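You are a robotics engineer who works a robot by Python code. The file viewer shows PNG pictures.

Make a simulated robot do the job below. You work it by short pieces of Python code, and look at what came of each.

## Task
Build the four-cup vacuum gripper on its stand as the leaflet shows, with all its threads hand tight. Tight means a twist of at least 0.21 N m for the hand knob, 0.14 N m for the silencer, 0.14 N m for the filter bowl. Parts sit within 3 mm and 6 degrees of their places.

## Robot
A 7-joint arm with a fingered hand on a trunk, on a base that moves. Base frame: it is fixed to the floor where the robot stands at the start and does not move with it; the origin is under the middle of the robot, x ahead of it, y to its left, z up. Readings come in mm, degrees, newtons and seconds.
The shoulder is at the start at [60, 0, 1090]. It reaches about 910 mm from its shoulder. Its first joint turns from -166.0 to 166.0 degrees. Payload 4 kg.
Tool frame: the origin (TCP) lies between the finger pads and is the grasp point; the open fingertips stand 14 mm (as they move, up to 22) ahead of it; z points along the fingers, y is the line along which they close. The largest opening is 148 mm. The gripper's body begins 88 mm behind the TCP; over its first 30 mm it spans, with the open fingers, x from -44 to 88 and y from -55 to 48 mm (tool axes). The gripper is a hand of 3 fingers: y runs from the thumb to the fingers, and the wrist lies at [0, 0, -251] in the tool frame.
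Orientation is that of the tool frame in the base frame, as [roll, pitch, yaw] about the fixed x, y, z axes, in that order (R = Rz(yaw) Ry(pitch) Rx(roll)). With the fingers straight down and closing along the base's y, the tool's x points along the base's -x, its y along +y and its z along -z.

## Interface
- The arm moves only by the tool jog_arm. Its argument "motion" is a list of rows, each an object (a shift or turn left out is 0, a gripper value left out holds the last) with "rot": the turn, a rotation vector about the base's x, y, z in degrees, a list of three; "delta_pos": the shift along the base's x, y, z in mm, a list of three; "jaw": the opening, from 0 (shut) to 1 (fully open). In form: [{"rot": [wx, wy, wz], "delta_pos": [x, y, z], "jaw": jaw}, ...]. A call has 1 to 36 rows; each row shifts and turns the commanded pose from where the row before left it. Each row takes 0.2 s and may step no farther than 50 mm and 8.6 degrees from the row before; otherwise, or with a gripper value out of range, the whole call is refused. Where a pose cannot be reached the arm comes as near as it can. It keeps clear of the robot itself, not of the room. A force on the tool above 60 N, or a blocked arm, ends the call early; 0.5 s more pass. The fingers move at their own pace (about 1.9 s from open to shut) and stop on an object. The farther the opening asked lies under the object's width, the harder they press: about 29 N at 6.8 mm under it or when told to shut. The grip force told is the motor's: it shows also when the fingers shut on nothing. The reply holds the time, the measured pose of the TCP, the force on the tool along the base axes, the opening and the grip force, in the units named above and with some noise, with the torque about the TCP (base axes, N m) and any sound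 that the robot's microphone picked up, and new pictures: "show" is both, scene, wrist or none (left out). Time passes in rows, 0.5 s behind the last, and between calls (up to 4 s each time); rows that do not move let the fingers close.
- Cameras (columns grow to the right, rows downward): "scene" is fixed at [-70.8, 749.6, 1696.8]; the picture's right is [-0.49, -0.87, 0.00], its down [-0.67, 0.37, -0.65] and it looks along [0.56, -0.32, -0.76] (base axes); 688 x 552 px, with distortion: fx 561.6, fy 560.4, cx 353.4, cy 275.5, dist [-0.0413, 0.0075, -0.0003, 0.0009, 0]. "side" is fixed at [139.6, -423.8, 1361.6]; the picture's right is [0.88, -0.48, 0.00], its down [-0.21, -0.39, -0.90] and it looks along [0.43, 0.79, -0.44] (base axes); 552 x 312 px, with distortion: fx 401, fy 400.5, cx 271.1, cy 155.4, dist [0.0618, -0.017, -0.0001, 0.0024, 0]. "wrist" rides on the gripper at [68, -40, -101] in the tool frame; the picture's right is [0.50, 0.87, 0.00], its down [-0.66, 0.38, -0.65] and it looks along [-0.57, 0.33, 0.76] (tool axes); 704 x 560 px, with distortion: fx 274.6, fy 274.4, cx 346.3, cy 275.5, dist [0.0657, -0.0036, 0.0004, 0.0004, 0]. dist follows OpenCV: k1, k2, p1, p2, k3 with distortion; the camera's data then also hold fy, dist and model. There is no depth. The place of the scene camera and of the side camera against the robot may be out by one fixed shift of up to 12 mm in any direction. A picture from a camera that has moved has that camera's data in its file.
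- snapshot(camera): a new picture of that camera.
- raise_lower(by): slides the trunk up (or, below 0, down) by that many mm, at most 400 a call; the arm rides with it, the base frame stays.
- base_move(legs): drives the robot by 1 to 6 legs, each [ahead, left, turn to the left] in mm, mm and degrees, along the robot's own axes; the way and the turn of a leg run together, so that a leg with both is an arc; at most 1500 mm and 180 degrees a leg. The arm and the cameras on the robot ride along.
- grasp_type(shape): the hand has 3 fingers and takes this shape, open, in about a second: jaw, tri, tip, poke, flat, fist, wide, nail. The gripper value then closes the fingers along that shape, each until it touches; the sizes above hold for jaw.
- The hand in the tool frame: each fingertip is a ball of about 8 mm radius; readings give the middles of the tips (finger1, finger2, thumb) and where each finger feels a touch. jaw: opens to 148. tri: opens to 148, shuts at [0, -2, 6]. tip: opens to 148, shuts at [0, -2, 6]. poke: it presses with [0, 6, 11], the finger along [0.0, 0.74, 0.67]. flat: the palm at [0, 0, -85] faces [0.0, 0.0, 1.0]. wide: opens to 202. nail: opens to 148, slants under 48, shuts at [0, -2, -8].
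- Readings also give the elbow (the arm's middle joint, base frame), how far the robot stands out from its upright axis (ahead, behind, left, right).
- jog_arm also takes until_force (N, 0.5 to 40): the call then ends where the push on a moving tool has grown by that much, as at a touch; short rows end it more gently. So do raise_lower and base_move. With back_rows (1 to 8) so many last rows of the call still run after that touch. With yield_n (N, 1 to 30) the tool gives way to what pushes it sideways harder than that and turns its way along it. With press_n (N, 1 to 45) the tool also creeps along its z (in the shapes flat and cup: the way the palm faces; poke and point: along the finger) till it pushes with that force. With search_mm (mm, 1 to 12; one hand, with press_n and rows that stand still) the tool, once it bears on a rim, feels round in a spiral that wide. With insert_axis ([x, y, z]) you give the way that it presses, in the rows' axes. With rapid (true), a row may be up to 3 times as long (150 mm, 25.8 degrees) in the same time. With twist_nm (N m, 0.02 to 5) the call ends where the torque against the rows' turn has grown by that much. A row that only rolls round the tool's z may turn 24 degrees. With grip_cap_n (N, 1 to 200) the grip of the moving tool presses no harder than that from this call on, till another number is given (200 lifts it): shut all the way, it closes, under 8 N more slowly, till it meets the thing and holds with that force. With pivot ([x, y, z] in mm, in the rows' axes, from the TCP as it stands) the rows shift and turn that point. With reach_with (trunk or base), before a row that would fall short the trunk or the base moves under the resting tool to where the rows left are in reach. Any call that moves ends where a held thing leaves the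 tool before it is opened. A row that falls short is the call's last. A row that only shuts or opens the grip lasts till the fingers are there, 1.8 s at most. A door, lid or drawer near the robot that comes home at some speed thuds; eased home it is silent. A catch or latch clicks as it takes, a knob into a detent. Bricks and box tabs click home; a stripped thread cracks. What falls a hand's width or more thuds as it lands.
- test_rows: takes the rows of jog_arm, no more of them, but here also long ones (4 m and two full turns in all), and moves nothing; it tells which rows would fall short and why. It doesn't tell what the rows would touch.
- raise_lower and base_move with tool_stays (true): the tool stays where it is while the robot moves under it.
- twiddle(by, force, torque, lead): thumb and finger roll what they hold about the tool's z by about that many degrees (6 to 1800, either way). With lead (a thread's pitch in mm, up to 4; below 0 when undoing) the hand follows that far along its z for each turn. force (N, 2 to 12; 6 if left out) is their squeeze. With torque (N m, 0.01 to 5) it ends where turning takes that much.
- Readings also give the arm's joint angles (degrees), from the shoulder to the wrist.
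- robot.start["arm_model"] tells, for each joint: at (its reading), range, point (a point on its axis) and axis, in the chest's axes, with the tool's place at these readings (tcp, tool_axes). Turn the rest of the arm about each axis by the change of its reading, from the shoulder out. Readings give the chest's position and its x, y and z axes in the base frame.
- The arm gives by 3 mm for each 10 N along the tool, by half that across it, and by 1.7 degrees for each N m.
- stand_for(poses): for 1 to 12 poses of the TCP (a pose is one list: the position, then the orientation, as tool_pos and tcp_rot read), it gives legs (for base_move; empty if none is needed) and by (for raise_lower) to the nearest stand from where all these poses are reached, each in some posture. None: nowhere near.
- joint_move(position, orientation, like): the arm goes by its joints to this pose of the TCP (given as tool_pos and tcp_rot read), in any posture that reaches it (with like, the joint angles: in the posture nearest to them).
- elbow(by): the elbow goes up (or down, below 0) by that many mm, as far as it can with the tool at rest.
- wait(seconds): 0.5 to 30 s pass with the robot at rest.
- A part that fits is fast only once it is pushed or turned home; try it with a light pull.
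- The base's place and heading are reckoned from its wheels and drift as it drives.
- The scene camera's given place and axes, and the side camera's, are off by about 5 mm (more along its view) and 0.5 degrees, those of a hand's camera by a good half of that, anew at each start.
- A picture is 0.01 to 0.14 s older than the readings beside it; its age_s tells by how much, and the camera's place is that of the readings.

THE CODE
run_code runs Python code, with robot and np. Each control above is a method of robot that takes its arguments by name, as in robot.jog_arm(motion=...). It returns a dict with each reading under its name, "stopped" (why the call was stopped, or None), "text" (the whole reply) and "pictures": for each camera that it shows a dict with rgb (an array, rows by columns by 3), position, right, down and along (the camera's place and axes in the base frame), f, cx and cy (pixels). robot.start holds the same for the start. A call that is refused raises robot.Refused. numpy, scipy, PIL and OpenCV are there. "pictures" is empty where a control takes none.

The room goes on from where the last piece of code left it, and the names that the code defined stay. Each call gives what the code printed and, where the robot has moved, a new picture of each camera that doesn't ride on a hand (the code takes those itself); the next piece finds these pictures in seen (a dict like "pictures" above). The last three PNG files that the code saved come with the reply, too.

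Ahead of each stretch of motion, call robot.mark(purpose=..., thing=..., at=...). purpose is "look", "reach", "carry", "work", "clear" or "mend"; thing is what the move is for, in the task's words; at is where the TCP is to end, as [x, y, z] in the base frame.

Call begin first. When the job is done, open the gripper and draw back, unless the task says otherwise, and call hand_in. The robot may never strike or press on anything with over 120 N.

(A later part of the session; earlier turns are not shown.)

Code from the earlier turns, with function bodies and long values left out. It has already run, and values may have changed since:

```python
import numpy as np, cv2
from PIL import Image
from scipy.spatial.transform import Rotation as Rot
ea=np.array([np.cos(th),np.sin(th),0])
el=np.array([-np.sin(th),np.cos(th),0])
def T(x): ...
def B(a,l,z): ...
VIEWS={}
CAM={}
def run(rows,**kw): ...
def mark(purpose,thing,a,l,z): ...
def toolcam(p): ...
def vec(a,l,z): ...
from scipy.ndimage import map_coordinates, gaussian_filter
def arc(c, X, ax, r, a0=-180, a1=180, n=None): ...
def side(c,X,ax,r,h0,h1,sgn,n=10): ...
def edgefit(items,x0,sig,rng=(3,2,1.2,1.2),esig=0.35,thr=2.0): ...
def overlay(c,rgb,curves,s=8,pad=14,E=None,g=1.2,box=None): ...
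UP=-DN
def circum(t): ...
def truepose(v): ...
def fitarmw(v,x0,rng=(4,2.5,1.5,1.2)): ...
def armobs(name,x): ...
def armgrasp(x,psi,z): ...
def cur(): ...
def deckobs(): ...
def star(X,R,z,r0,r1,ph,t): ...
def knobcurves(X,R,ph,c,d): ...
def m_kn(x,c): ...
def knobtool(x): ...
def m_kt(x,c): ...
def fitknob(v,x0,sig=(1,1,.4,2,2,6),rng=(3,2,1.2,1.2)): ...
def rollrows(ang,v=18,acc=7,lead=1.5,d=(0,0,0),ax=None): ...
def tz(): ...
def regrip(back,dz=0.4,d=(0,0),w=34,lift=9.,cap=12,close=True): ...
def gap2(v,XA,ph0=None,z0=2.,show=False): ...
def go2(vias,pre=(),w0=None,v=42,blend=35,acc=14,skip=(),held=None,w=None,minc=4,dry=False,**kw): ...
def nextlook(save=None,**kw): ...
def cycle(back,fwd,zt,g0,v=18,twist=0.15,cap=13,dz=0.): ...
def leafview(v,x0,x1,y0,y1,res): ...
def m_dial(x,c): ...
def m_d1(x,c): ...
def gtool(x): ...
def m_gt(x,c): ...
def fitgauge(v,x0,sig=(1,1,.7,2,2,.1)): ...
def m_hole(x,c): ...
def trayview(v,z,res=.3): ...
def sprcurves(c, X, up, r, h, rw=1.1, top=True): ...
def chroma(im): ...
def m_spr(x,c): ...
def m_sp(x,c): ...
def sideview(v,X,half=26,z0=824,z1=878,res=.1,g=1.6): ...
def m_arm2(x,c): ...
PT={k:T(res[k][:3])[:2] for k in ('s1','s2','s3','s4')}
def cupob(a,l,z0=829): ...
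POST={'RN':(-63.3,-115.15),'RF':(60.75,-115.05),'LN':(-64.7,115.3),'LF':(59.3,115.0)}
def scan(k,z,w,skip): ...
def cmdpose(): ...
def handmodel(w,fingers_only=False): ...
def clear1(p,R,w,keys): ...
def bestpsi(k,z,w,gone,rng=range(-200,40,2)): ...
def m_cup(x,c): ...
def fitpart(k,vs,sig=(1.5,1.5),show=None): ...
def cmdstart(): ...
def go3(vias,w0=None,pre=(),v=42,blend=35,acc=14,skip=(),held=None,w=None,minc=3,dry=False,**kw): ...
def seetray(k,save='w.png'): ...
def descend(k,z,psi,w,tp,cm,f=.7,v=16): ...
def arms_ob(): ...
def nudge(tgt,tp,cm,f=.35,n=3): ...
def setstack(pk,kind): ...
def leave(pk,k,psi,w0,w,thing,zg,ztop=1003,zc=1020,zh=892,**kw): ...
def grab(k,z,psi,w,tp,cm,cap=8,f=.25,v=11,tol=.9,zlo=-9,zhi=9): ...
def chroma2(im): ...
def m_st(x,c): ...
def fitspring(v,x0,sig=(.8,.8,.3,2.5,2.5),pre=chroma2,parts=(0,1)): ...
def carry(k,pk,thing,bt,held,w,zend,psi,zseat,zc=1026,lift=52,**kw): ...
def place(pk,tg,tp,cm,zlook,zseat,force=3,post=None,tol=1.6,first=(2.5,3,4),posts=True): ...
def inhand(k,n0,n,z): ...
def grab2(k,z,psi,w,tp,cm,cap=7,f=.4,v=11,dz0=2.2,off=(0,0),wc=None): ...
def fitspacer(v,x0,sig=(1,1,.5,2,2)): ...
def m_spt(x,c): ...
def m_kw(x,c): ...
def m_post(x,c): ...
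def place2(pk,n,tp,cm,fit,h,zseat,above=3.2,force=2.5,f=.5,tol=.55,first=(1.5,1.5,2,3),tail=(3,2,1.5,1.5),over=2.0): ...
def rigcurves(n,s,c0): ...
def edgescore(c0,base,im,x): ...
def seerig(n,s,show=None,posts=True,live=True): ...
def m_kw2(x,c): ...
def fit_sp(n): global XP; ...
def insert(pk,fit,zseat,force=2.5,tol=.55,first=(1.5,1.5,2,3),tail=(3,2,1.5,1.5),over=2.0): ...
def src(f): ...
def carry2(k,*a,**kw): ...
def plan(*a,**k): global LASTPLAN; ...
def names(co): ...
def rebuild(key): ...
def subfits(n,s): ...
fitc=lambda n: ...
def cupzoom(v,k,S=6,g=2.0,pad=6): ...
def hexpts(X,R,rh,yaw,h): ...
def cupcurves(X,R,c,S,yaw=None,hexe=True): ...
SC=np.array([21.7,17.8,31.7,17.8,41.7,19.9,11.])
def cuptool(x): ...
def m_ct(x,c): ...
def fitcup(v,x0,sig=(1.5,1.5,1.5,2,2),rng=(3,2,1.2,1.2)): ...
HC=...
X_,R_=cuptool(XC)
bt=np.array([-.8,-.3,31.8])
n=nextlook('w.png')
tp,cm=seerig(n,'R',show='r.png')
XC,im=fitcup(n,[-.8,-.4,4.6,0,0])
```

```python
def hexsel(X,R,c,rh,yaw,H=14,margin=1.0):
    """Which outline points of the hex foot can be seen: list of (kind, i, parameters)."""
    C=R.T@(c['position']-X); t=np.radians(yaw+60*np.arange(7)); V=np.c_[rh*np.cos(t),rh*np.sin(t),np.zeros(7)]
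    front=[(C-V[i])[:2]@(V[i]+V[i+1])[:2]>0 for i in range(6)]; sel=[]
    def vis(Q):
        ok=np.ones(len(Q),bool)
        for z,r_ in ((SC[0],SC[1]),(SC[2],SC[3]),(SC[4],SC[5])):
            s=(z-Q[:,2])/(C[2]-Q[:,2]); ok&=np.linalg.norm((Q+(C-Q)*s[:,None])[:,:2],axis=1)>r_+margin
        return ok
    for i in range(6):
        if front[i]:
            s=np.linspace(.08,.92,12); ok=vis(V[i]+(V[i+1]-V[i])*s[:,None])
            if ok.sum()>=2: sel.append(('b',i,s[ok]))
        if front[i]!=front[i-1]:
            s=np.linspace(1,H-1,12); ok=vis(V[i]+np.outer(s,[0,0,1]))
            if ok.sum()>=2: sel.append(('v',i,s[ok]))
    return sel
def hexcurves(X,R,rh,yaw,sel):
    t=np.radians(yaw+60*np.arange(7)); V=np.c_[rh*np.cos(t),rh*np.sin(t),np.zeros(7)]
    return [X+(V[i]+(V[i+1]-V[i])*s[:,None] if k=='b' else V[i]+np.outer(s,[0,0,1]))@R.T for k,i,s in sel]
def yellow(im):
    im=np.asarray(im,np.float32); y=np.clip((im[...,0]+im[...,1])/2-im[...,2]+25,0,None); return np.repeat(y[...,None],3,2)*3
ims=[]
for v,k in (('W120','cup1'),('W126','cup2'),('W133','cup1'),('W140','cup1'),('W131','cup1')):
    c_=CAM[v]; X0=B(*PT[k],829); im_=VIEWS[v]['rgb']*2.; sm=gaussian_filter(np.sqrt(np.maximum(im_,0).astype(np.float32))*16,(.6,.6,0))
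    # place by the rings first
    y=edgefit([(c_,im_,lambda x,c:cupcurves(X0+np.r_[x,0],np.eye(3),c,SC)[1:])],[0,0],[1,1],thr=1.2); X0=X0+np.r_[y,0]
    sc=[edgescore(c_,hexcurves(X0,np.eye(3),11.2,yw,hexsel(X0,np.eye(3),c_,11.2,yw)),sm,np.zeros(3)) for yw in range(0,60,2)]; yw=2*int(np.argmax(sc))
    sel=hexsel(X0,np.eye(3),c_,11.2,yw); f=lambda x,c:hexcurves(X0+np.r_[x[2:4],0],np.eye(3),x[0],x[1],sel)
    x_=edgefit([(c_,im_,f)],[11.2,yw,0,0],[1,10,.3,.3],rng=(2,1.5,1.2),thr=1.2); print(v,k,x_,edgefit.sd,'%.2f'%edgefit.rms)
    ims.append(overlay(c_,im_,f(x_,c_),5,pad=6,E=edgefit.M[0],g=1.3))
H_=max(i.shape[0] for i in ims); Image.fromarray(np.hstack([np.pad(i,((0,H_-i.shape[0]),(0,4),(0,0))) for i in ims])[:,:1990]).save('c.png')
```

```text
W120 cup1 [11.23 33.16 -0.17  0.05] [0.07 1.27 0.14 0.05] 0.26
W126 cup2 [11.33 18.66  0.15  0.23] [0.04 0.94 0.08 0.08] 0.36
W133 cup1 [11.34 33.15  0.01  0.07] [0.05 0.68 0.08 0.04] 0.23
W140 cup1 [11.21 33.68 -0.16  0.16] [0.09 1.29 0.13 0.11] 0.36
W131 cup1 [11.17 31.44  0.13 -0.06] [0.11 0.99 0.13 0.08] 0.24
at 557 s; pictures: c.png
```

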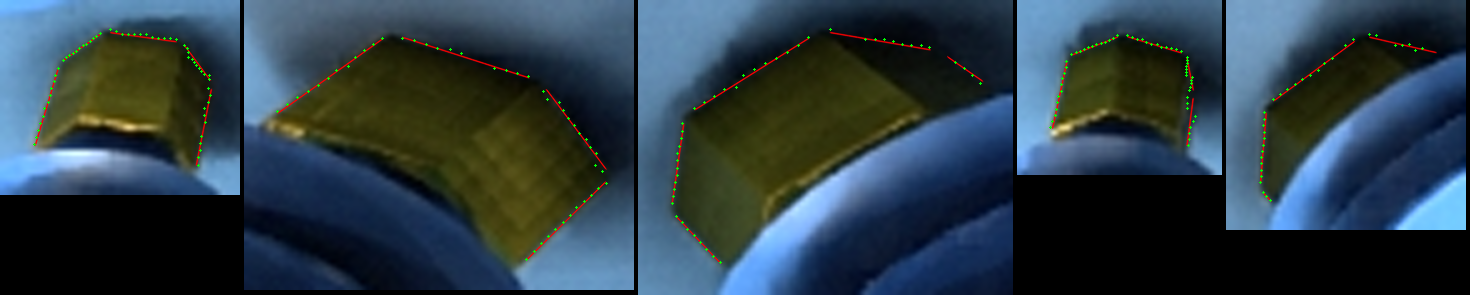

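```python
RH=11.3
def fitcup(v,x0,sig=(1.5,1.5,1.,1.5,1.5),rng=(2.5,1.5,1.2,1.2),yaw=None,say=True):
    p=VIEWS[v]; c=toolcam(p); im=p['rgb']*1.4; x0=np.array(x0[:5],float)
    def rings(x,c):
        X,R=cuptool(x); up=R[:,2]
        return [arc(c,X+up*SC[4],up,SC[5],80,280,26),arc(c,X+up*(SC[4]-x[6]),up,SC[5],-70,70,15),arc(c,X+up*SC[2],up,SC[3],-36,36,11),arc(c,X+up*SC[0],up,SC[1],-40,40,11)]
    x=edgefit([(c,im,rings)],np.r_[x0,0,.5],np.r_[sig,1,.4],rng=(3,2,1.2),thr=1.2); X,R=cuptool(x)
    if yaw is None:
        sm=gaussian_filter(np.sqrt(np.maximum(im,0).astype(np.float32))*16,(.6,.6,0)); best=(-1,)
        for yw in range(0,60,2):
            cv_=hexcurves(X,R,RH,yw,hexsel(X,R,c,RH,yw))
            for dx in (-1,-.5,0,.5,1):
                for dy in (-1,-.5,0,.5,1):
                    s=edgescore(c,cv_,sm,np.array([dx,dy,0]))
                    if s>best[0]: best=(s,yw)
        yaw=best[1]
    sel=hexsel(X,R,c,RH,yaw,margin=.8); f=lambda x,c:rings(x,c)+hexcurves(*cuptool(x),RH,x[5],sel)
    x=edgefit([(c,im,f)],np.r_[x0,yaw,.5],np.r_[sig,8,.4],rng=rng,thr=1.2); tp,Rt=truepose(v); X,Rc=cuptool(x); upw=Rt@Rc[:,2]
    if say: print('cup in tool',x,'foot in tool',X,'rms %.2f'%edgefit.rms,'tips',circum(p['tips'])[0],'| foot',T(tp+Rt@X),'up',np.degrees([upw@ea,upw@el]))
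    return x,overlay(c,im,f(x,c),7,pad=22,E=edgefit.M[0],g=1.2)
x_,_=fitcup('W139',[1.5,1,5.5,0,0],sig=(2,2,1,1.5,1.5)); x_,_=fitcup('W140',[-.5,-.5,4.5,0,0])
XC,im=fitcup(n,[-.4,-.7,4.2,0,0]); Image.fromarray(im).save('c.png'); print(edgefit.sd)
def fitsp_on(v,pk,show=None,zs=.01):
    c=CAM[v]; X0=B(*POST[pk],966.7)
    f=lambda x,c:[arc(c,X0+x,UP,11.02,-60,60,13),arc(c,X0+x,UP,5.49,-60,60,9),arc(c,X0+x-UP*11.8,UP,11.02,-60,60,13),side(c,X0+x,UP,11.02,-11,-1,1,6),side(c,X0+x,UP,11.02,-11,-1,-1,6)]
    x=edgefit([(c,VIEWS[v]['rgb'],f)],[0,0,0],[1.5,1.5,zs],rng=(2.5,1.5,1.2),thr=1.2); print('  spacer at',T(X0+x),'post',POST[pk],'rms %.2f'%edgefit.rms)
    if show: Image.fromarray(overlay(c,VIEWS[v]['rgb'],f(x,c),12,pad=14,E=edgefit.M[0],g=1.)).save(show)
    return T(X0+x)
fitsp_on(n,'RF','r.png')
```

```text
cup in tool [ 1.63  1.11  4.14 -0.21 -1.2  56.83 -1.71] foot in tool [ 1.06  1.21 31.13] rms 0.38 tips [0.36 0.01 5.9 ] | foot [  6.99 406.65 830.51] up [-0.23  0.87]
cup in tool [-0.52 -0.56  3.96 -1.92  1.35 53.31  0.9 ] foot in tool [ 0.11  0.34 30.93] rms 0.38 tips [-0.77 -0.39  3.77] | foot [  7.65 405.98 830.41] up [-1.75 -1.73]
cup in tool [-0.36 -0.83  3.81 -1.79 -0.4  56.93 -0.03] foot in tool [-0.55  0.01 30.8 ] rms 0.25 tips [-0.47 -0.83  4.53] | foot [  59.23 -115.89  989.42] up [-1.87 -0.36]
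[0.08 0.06 0.12 0.17 0.14 1.19 0.16]
  spacer at [  60.61 -115.09  966.7 ] post (60.7, -114.95) rms 0.36
at 557 s; pictures: c.png, r.png
```

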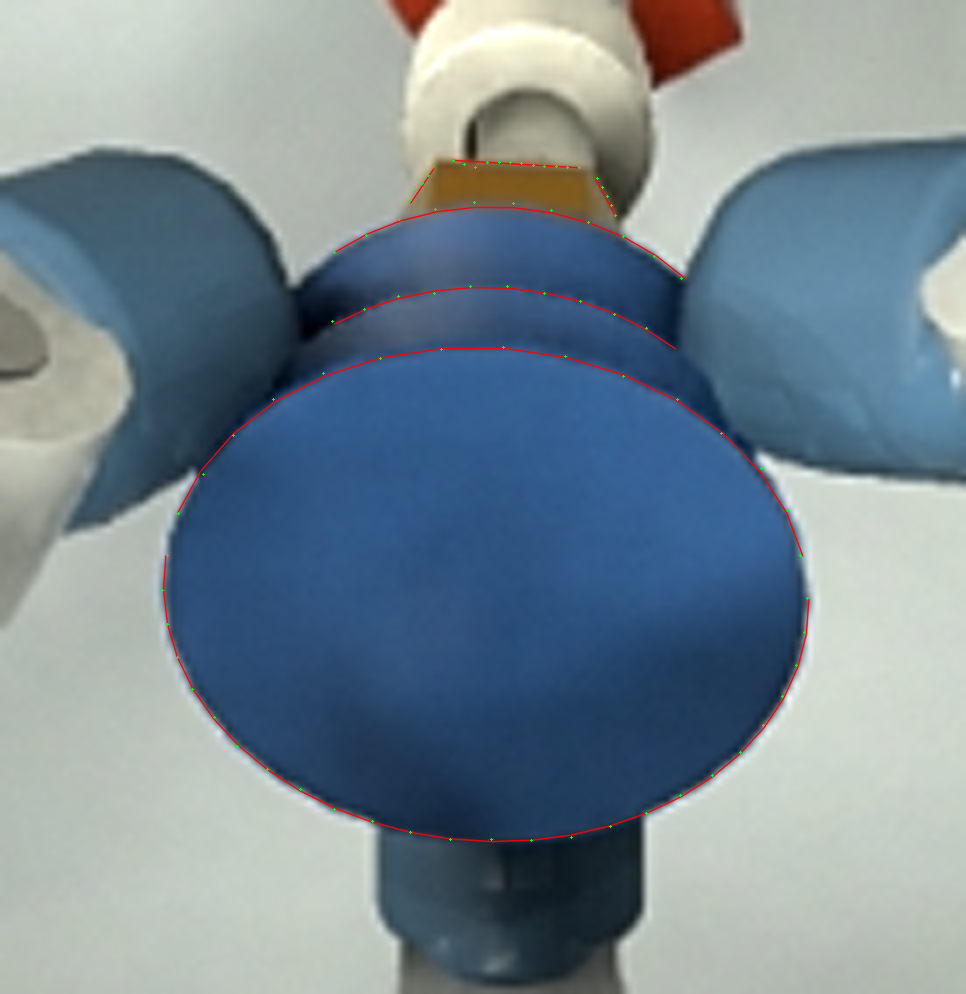

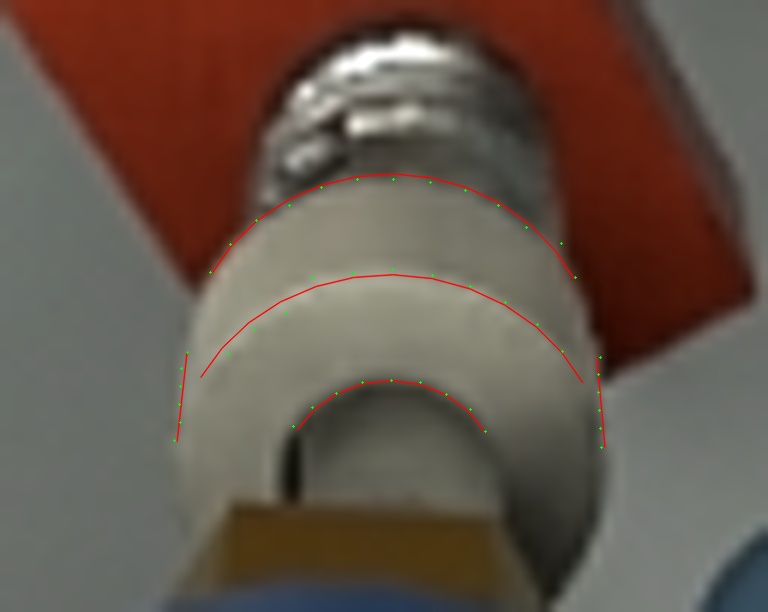

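```python
def fit_cp(n,show='c.png'):
    global XC
    XC,im=fitcup(n,XC0,sig=(.6,.6,.3,1,1),yaw=XC0[5]); tp,R=truepose(n); X,Rc=cuptool(XC)
    ray=X-toolcam(VIEWS[n])['position']; X=X+ray/ray[2]*.4      # the fit reads a little near
    if show: Image.fromarray(im).save(show)
    return tp+R@X
XC0=XC.copy(); b=T(fit_cp(n)); print(b)
mark('carry','suction cup',*POST['RF'],998)
r=nudge(T(tp)+np.r_[np.array(POST['RF'])+[.05,.1]-b[:2],981.9-b[2]],tp,cm,f=.6)
n=nextlook(); tp,cm=seerig(n,'R'); b=T(fit_cp(n)); s_=fitsp_on(n,'RF'); print('foot',b,'left',np.array(POST['RF'])-b[:2])
```

```text
cup in tool [-0.36 -0.83  3.81 -1.81 -0.4  56.93 -0.05] foot in tool [-0.55  0.02 30.8 ] rms 0.25 tips [-0.47 -0.83  4.53] | foot [  59.24 -115.89  989.42] up [-1.89 -0.37]
[  59.45 -116.02  989.02]
t=558.0 T=[  62.41 -113.67 1013.5 ] psi=-60.3 tilt=[ 0.2  -0.35] F=[ 0.12 -0.41 -0.2 ] M=[0.01, 0.01, 0.03] w=38.5 g=12.2 q=[-10.8, 31.5, -38.0, 102.1, 23.2, 54.2, -65.7] trunk=2.0  ['touch: [[16.1, 8.0, 4.1], [-15.0, 8.7, 2.7], [0.8, -19.3, 3.9]]', "joints allow a turn about the tool's z of: [270.0, -170.0]"]
W142 camTCP [  61.02 -114.25 1013.75] psi -60.31 tilt [ 0.23 -0.25] tips [[20.1, 10.3, 5.4], [-20.1, 11.9, 4.0], [0.5, -24.2, 4.2]]
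   W142 off prior [-0.85  0.76  0.56] sd [0.05 0.07 0.25] rms 0.39 TCP [  60.44 -113.12 1014.06] cmd [  61.35 -113.24 1012.73] res [-0.91  0.12  1.33]
cup in tool [-0.48 -0.84  3.88 -1.46 -0.64 56.04 -0.12] foot in tool [-0.78 -0.16 30.87] rms 0.26 tips [-0.47 -0.83  4.53] | foot [  60.81 -114.01  983.2 ] up [-1.82  0.08]
  spacer at [  60.42 -115.12  966.7 ] post (60.7, -114.95) rms 0.46
foot [  61.02 -114.15  982.8 ] left [-0.32 -0.8 ]
at 558 s; pictures: scene, side, c.png
```

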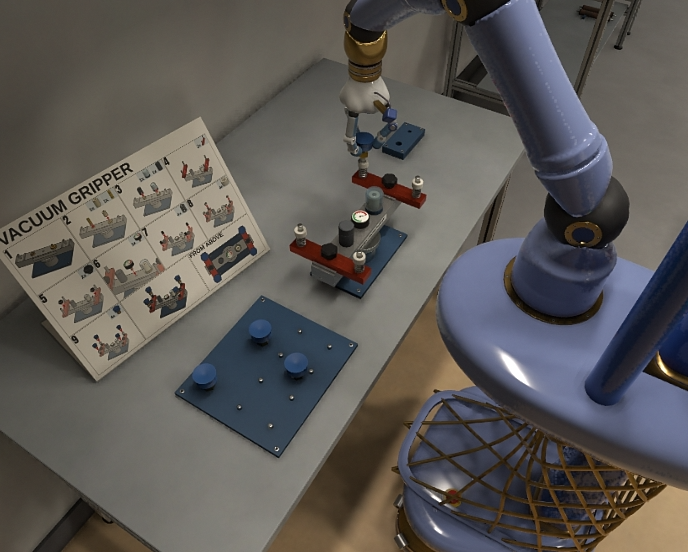

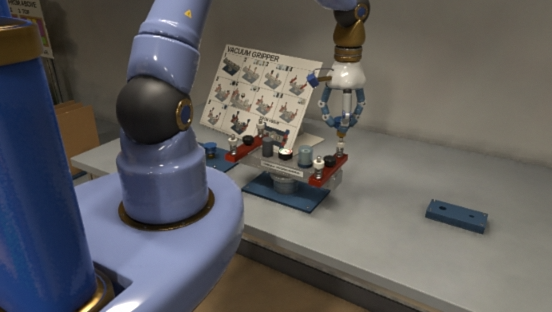

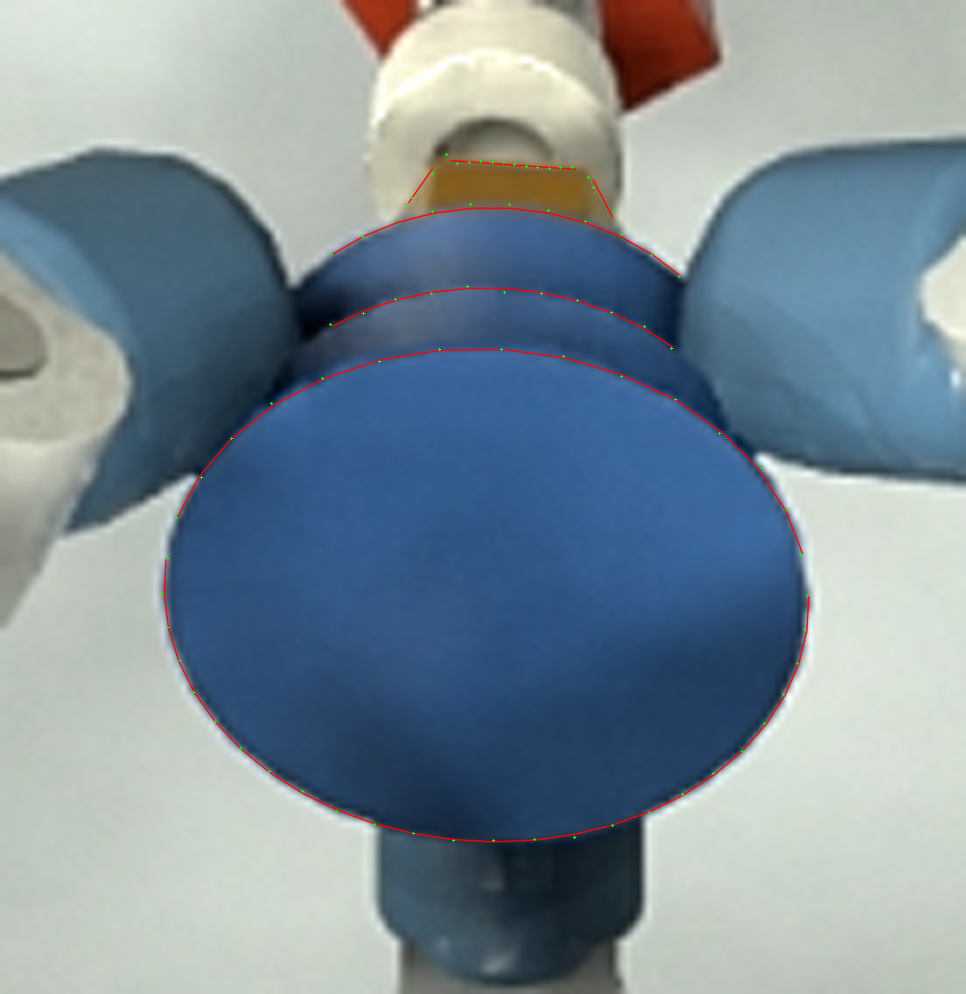

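```python
mark('work','suction cup',*POST['RF'],998)
st=[.8,1.5,1.5,1.5,2,2.5,2.5,2,1.5,1.2,1.2]
rows=[{'delta_pos':vec(*((-.1,-.7) if i==0 else (0,0)),-s)} for i,s in enumerate(st)]
r=run(rows,until_force=5); print(r['text'][-400:])
n=nextlook('w.png'); tp,cm=seerig(n,'R'); b=T(fit_cp(n)); print('foot',b)
```

```text
t=560.7 T=[  61.87 -114.86  998.9 ] psi=-60.3 tilt=[ 0.2  -0.35] F=[ 1.14  0.63 -0.5 ] M=[-0.05, -0.01, -0.02] w=39.0 g=11.7 q=[-10.0, 32.8, -36.9, 102.9, 24.1, 52.2, -66.4] trunk=1.0 stopped in row 11: the force on the tool changed by as much as was asked; the commanded pose now lies on the row's line, as far along as the tool got ['touch: [[14.8, 8.2, 4.0], [-16.0, 8.9, 3.6], [1.5, -19.3, 3.5]]', "joints allow a turn about the tool's z of: [270.0, -170.0]", 'heard: snap', "stopped in row 11: the force on the tool changed by as much as was asked; the commanded pose now lies on the row's line, as far along as the tool got"]
eft (down, up): [-589.0, 1.0]
robot x, y, heading: [222.1, 141.7, 29.4]
stands out: [558.0, 329.0, 338.0, 319.0]
chest position: [221.3, 139.0, 1153.1]
chest axes: [[0.8697, 0.4936, -0.0002], [-0.4936, 0.8697, 0.0], [0.0001, 0.0001, 1.0]]
heard: snap
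stopped in row 11: the force on the tool changed by as much as was asked; the commanded pose now lies on the row's line, as far along as the tool got
W143 camTCP [  62.22 -114.29  998.25] psi -60.34 tilt [ 0.11 -0.33] tips [[19.4, 11.4, 3.6], [-20.1, 11.9, 4.0], [0.5, -24.2, 4.2]]
   W143 off prior [-1.22  0.84  0.75] sd [0.05 0.06 0.22] rms 0.38 TCP [  60.57 -113.44  999.15] cmd [  60.93 -114.3   998.67] res [-0.36  0.87  0.49]
cup in tool [-0.68 -0.52  3.62  0.18  0.28 55.24  0.17] foot in tool [-0.55 -0.61 30.62] rms 0.26 tips [-0.51 -0.85  3.93] | foot [  60.37 -114.39  968.53] up [0.18 0.17]
foot [  60.58 -114.52  968.14]
at 561 s; pictures: scene, side, w.png, c.png
```

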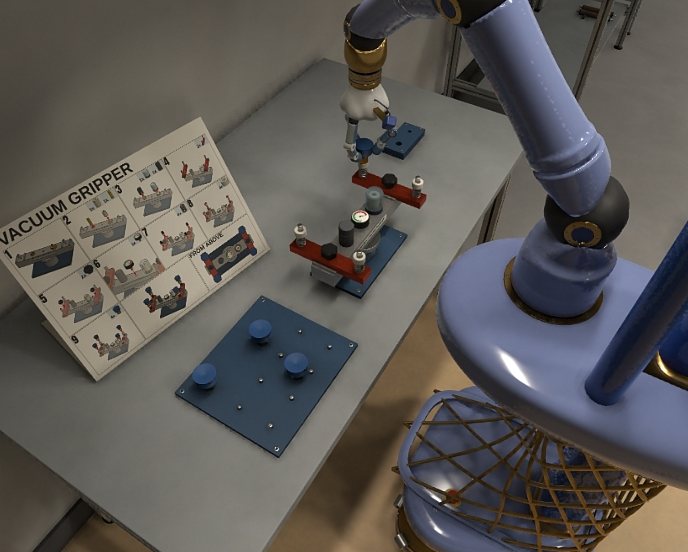

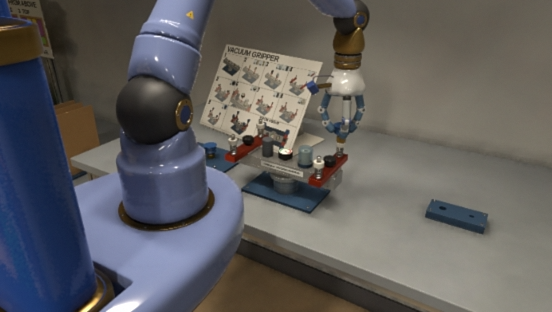

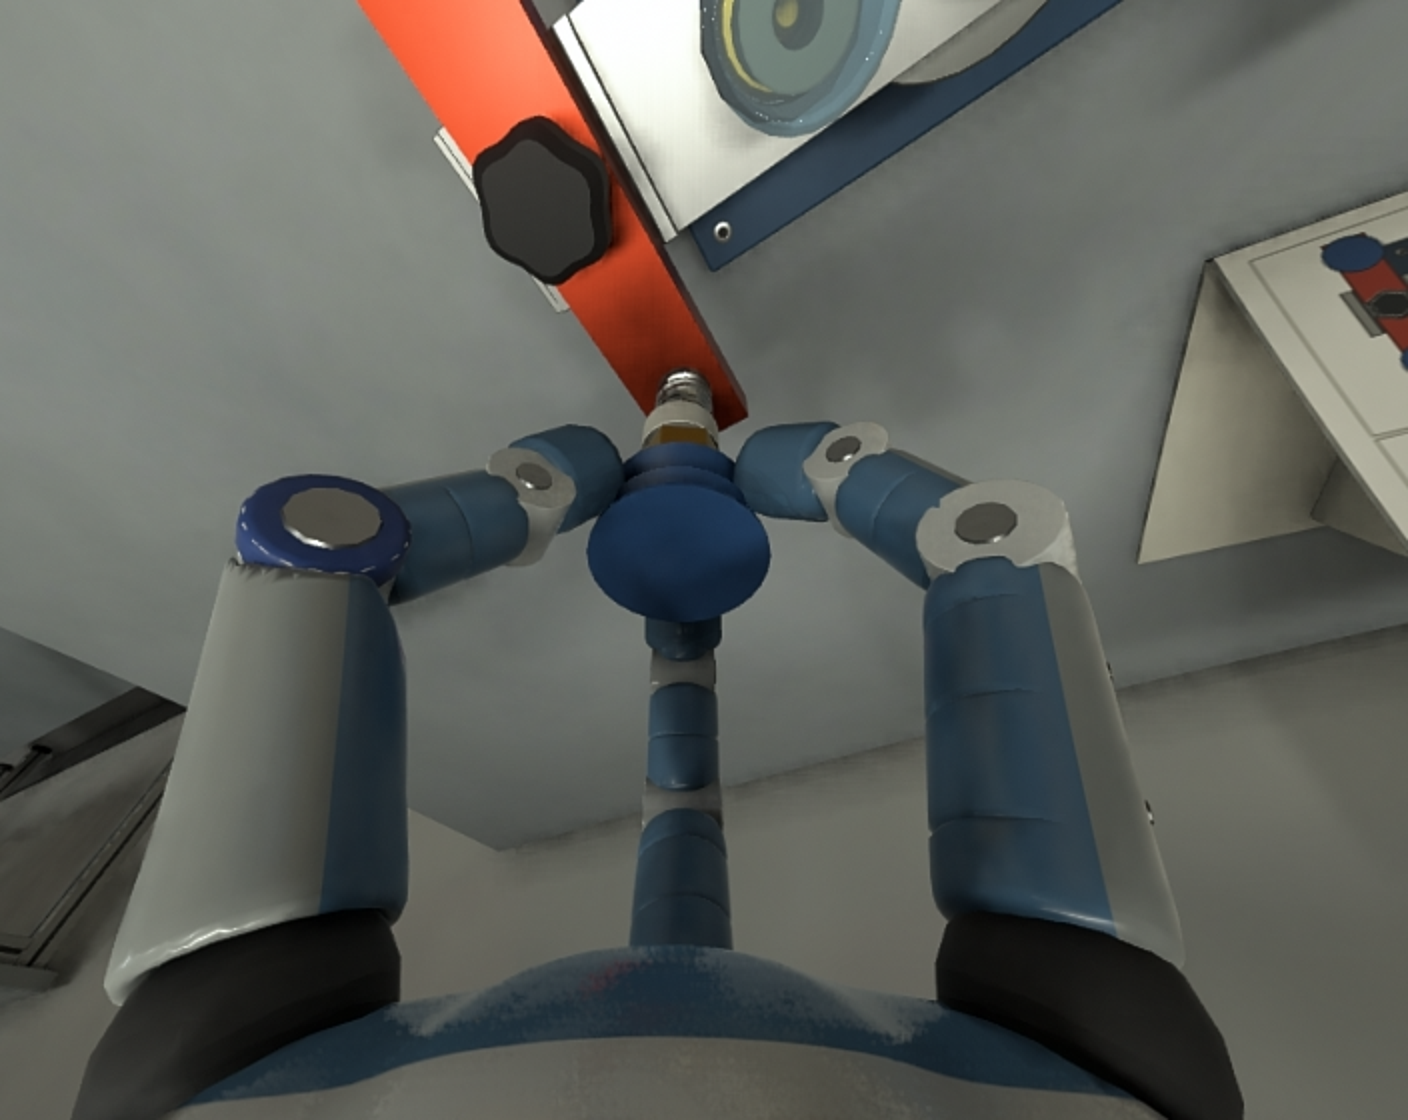

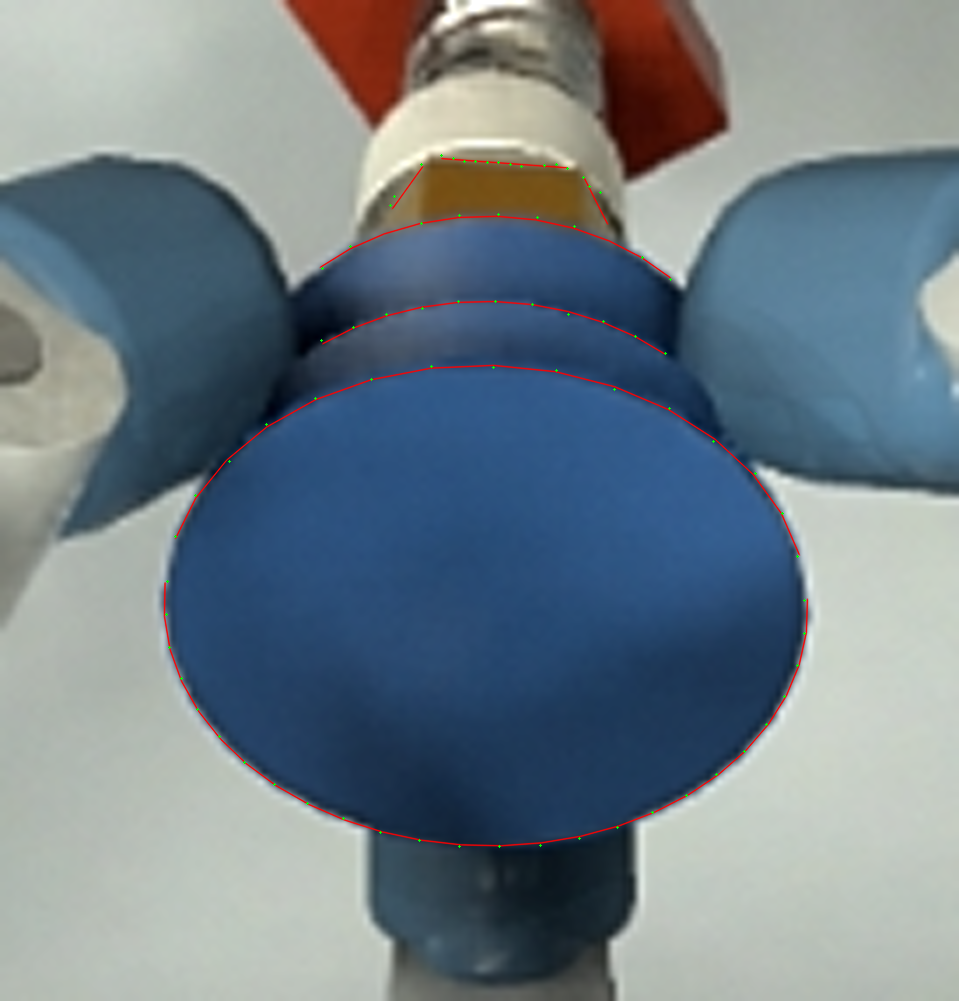

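```python
z0=T(cmdpose())[2]
r=run([{'delta_pos':vec(0,0,-1.)}]*5,until_force=8); z1=T(cmdpose())[2]; print('pressed',z1-z0)
n=nextlook(); tp,cm=seerig(n,'R'); b1=T(fit_cp(n,None)); print('foot',b1)
```

```text
t=562.1 T=[  61.39 -114.71  998.6 ] psi=-60.4 tilt=[ 0.2  -0.35] F=[ 3.13 -1.15  0.8 ] M=[0.0, -0.01, 0.03] w=38.8 g=11.7 q=[-10.0, 32.7, -36.8, 103.2, 24.0, 51.9, -66.4] trunk=1.0 stopped in row 5: the force on the tool changed by as much as was asked; the commanded pose now lies on the row's line, as far along as the tool got ['touch: [[15.2, 7.2, 3.9], [-16.0, 9.0, 3.2], [0.7, -18.0, 2.5]]', "joints allow a turn about the tool's z of: [270.0, -170.0]", "stopped in row 5: the force on the tool changed by as much as was asked; the commanded pose now lies on the row's line, as far along as the tool got"]
pressed -0.3356701678171703
W144 camTCP [  59.94 -114.87  997.89] psi -60.24 tilt [ 0.24 -0.29] tips [[19.1, 12.8, 4.5], [-20.8, 12.2, 4.3], [0.5, -24.2, 4.2]]
   W144 off prior [-0.6   1.64  0.86] sd [0.04 0.06 0.19] rms 0.40 TCP [  60.03 -113.27  998.93] cmd [  60.99 -114.23  998.33] res [-0.97  0.95  0.6 ]
cup in tool [-0.55 -0.35  2.92  0.84  1.37 57.25  3.73] foot in tool [ 0.1  -0.75 29.91] rms 0.41 tips [-0.66 -0.44  4.33] | foot [  59.45 -113.71  969.02] up [ 1.17 -0.48]
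foot [  59.66 -113.84  968.63]
at 562 s; pictures: scene, side
```

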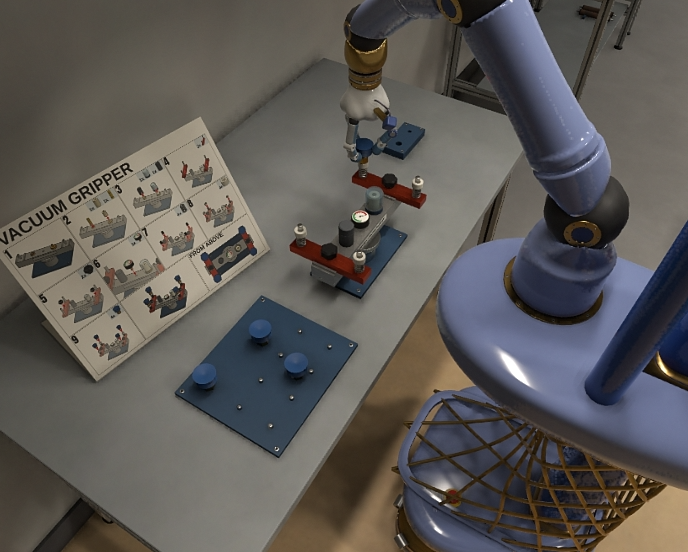

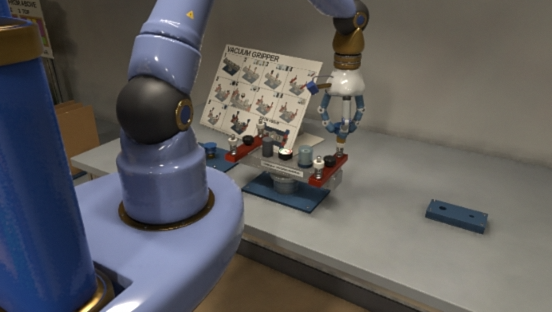

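```python
z0=T(cmdpose())[2]
r=run([{'delta_pos':vec(0,0,1.)}]*5,until_force=5); z1=T(cmdpose())[2]; print('pulled',z1-z0)
n=nextlook(); tp,cm=seerig(n,'R'); b2=T(fit_cp(n)); print('foot',b2)
```

```text
t=563.4 T=[  61.61 -114.71  998.9 ] psi=-60.3 tilt=[ 0.15 -0.26] F=[ 4.   -2.07 -1.5 ] M=[-0.02, -0.02, -0.04] w=38.7 g=12.5 q=[-9.9, 32.6, -36.8, 103.1, 23.9, 52.0, -66.2] trunk=2.0 stopped in row 4: the force on the tool changed by as much as was asked; the commanded pose now lies on the row's line, as far along as the tool got ['touch: [[14.1, 8.3, 4.4], [-15.7, 8.4, 4.0], [-0.7, -18.1, 3.0]]', "joints allow a turn about the tool's z of: [270.0, -170.0]", "stopped in row 4: the force on the tool changed by as much as was asked; the commanded pose now lies on the row's line, as far along as the tool got"]
pulled 0.7024937522049868
W145 camTCP [  60.1  -114.93  998.09] psi -60.29 tilt [ 0.17 -0.27] tips [[19.5, 10.9, 3.3], [-20.2, 11.7, 4.6], [0.5, -24.2, 4.2]]
   W145 off prior [-0.62  1.73  0.96] sd [0.04 0.06 0.19] rms 0.38 TCP [  60.25 -113.22  999.28] cmd [  61.42 -113.96  999.03] res [-1.17  0.74  0.24]
cup in tool [-0.75 -0.44  3.4   0.42  0.83 57.52  0.43] foot in tool [-0.36 -0.64 30.39] rms 0.43 tips [-0.6  -0.91  4.03] | foot [  59.96 -113.99  968.89] up [ 0.61 -0.24]
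foot [  60.16 -114.12  968.49]
at 563 s; pictures: scene, side, c.png
```

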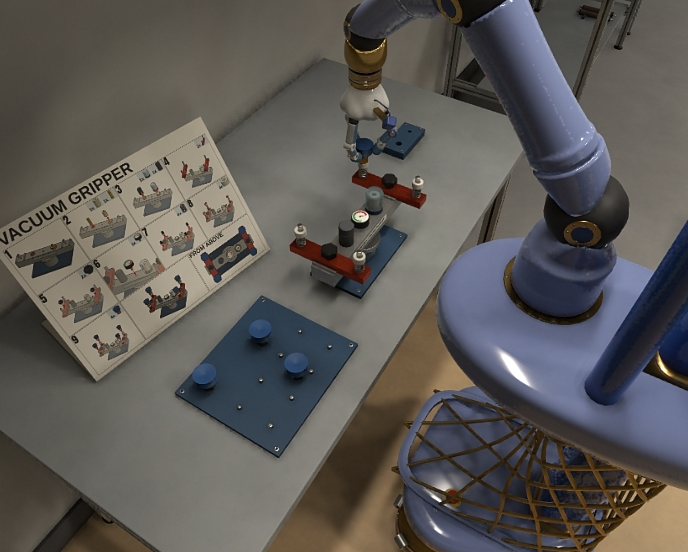

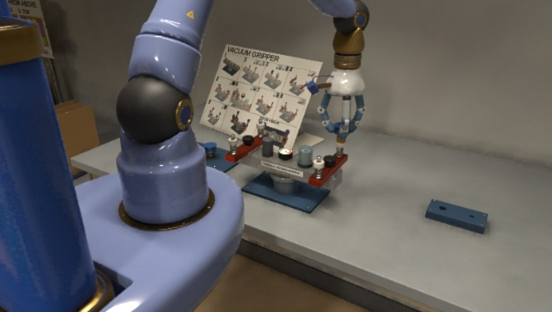

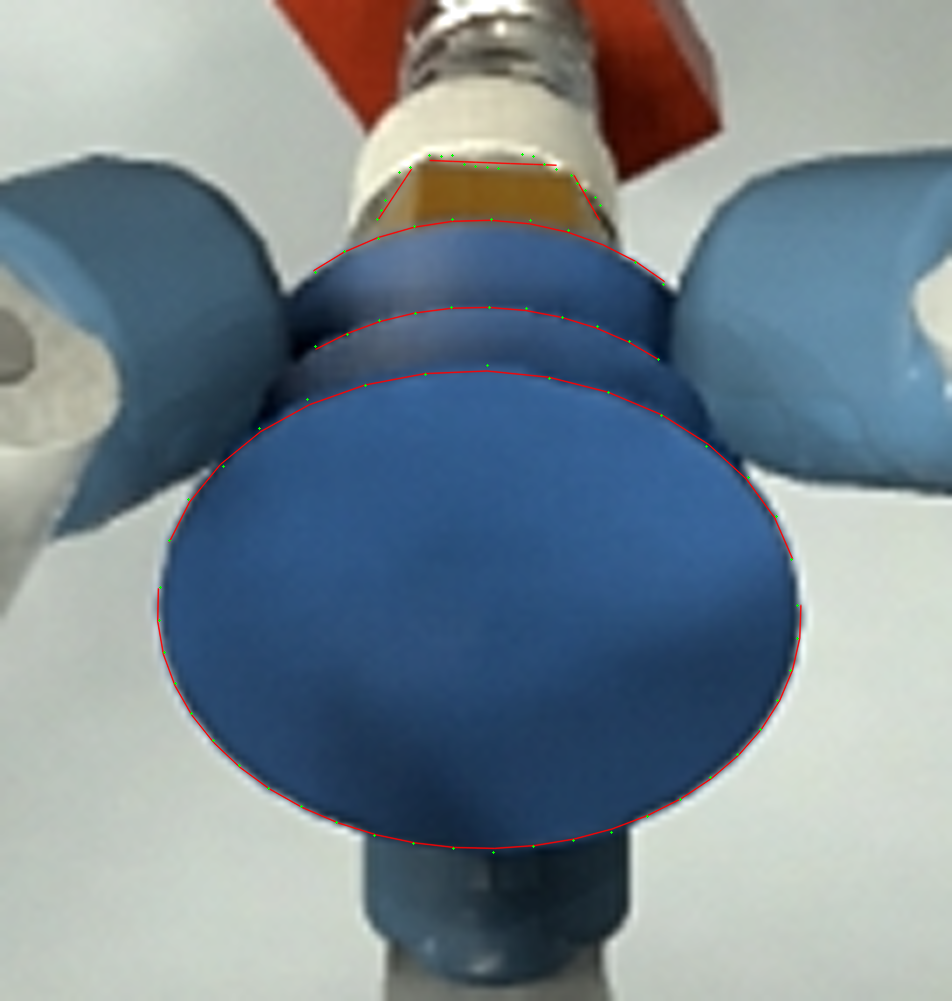

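```python
setstack('RF','cup')
r=leave('RF','cup4',-55,50,50,'suction cup',861.5,ztop=1026,zc=1030,zh=899,minc=2)
n,tp,cm=seetray('cup4'); print(fitpart('cup4',[n]),PT['cup4'])
```

```text
19 rows; clearance {'armRfar': (2.9, 3)}
t=569.0 T=[ 64.58 405.47 897.8 ] psi=-55.0 tilt=[-0.2   0.11] F=[ 0.62 -0.11  0.  ] M=[0.04, 0.02, 0.02] w=50.9 g=0.0 q=[-53.3, 59.1, -24.8, 69.3, 25.8, 56.9, -9.0] trunk=1.0  ["joints allow a turn about the tool's z of: [200.0, -200.0]"]
W146 camTCP [ 65.4  405.2  898.14] psi -54.91 tilt [-0.27  0.21] tips [[27.3, 16.5, 5.3], [-28.9, 16.3, 6.0], [-0.3, -33.2, 6.2]]
  used ['cup2', 'cup4'] shift [-0.17 -1.09 -0.1 ] rms 0.23 TCP [ 64.73 404.33 898.04] cmd [ 65.02 402.98 898.97] res [-0.29  1.35 -0.93]
[ 65.67 403.06] [ 65.7  403.09]
at 569 s; pictures: scene, side, w.png
```

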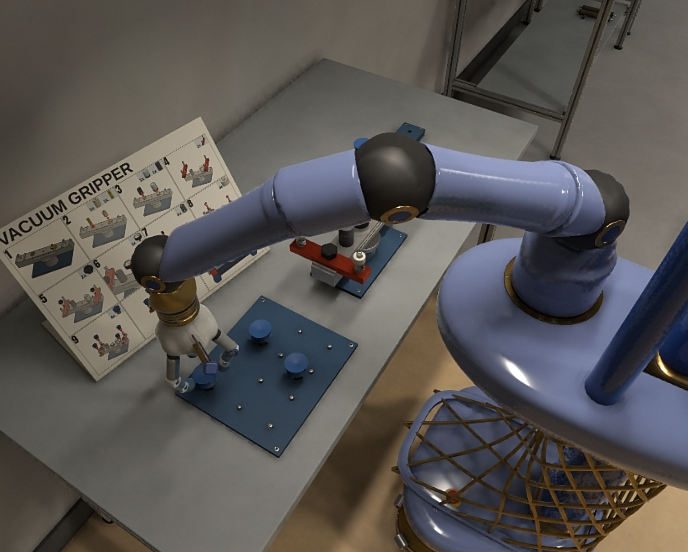

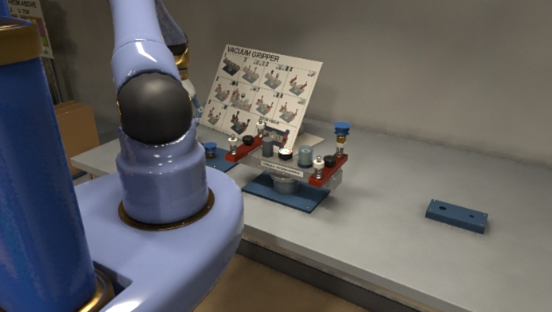

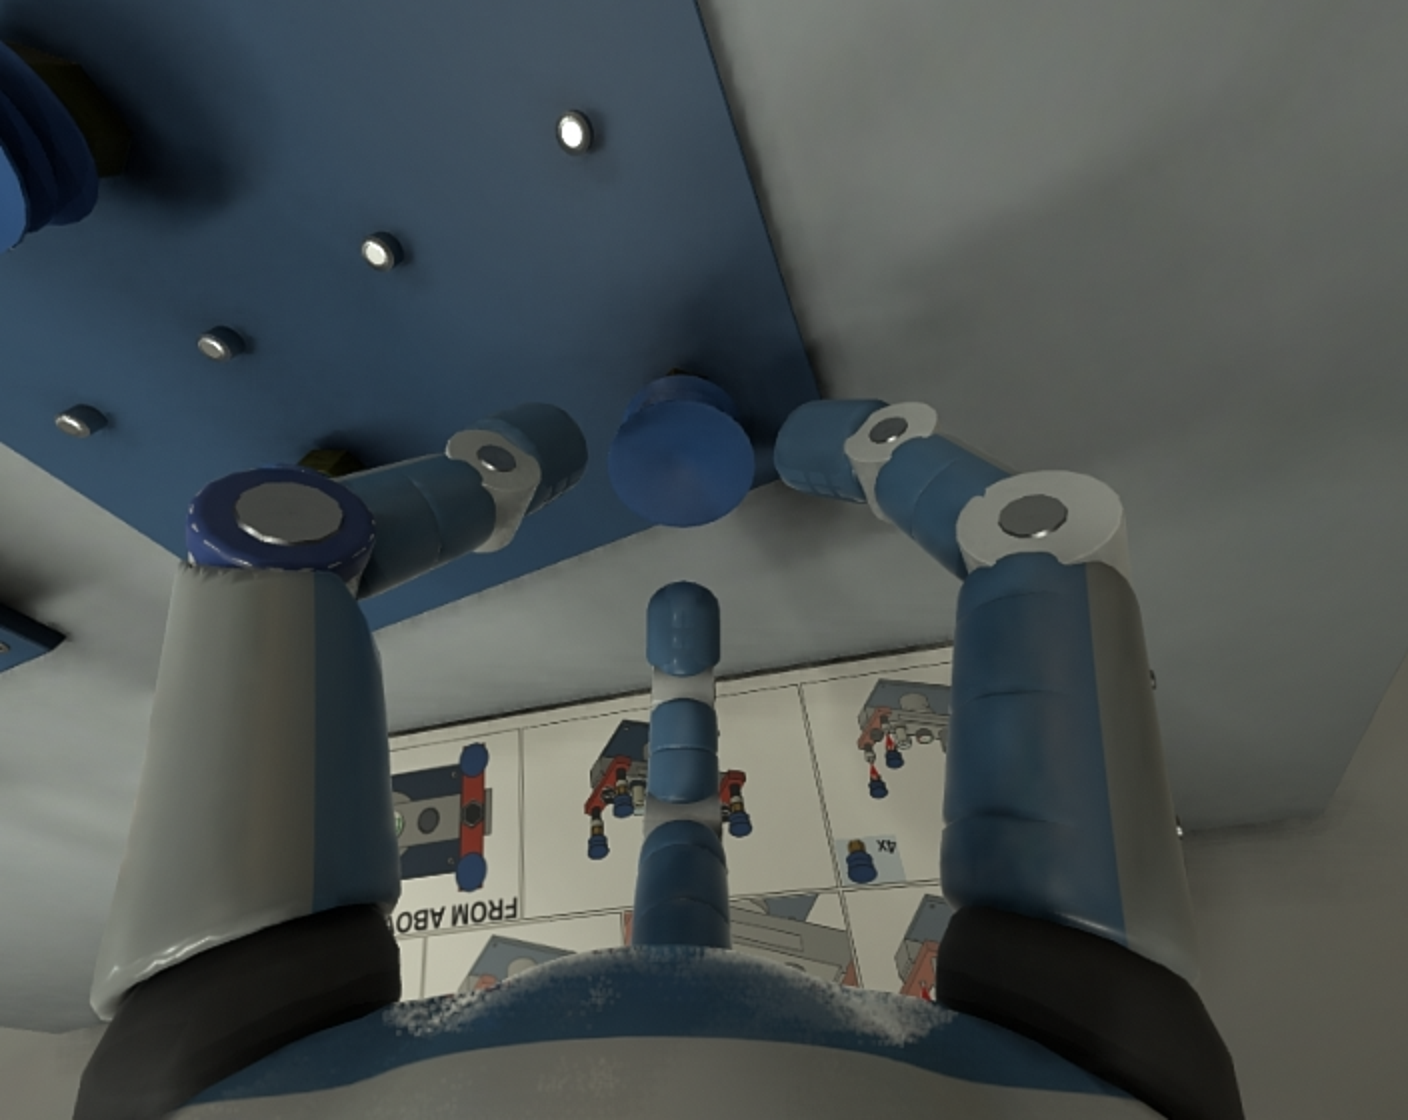

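```python
r=grab2('cup4',861.2,-55,50,tp,cm,cap=12,wc=45)
n=nextlook('w.png'); XC,im=fitcup(n,[0,0,4.2,0,0]); Image.fromarray(im).save('c.png')
```

```text
clearance {}
t=570.2 T=[ 66.08 401.34 862.9 ] psi=-54.9 tilt=[ 0.01 -0.36] F=[ 0.18  0.13 -0.5 ] M=[-0.01, 0.01, -0.04] w=50.9 g=0.1 q=[-52.7, 62.5, -23.8, 69.0, 26.0, 53.7, -9.1] trunk=1.0  ["joints allow a turn about the tool's z of: [200.0, -200.0]"]
W147 camTCP [ 65.61 401.67 862.42] psi -54.86 tilt [-0.06 -0.34] tips [[27.3, 16.5, 5.3], [-28.9, 16.3, 6.0], [-0.3, -33.2, 6.2]]
  used ['cup1', 'cup4'] shift [-0.71  0.31  0.9 ] rms 0.27 TCP [ 65.14 402.28 863.32] cmd [ 65.78 402.52 863.83] res [-0.64 -0.25 -0.51]
  left [ 0.34  0.77 -2.22] [-0.09  0.  ]
t=572.3 T=[ 68.27 402.42 861.3 ] psi=-55.0 tilt=[ 0.09 -0.3 ] F=[ 0.52 -0.51 -0.8 ] M=[0.0, 0.01, 0.0] w=33.6 g=8.6 q=[-52.6, 63.0, -23.7, 68.5, 26.0, 53.8, -9.0] trunk=1.0  ['mean force: [-0.03, 0.05, 0.14]', 'touch: [[16.7, 9.5, 5.3], [-13.7, 7.8, 4.9], [0.4, -18.1, 5.2]]', "joints allow a turn about the tool's z of: [200.0, -200.0]"]
W148 camTCP [ 66.29 402.78 860.55] psi -54.93 tilt [ 0.04 -0.34] tips [[22.3, 12.9, 5.6], [-18.2, 9.6, 4.7], [0.0, -22.7, 4.8]]
cup in tool [ 2.05 -0.03  3.69  0.82 -1.43 42.12  0.2 ] foot in tool [ 1.37 -0.42 30.68] rms 0.27 tips [2.95 0.24 5.03] | foot [ 65.18 403.48 829.86] up [-0.19  1.98]
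at 572 s; pictures: scene, side, w.png, c.png
```

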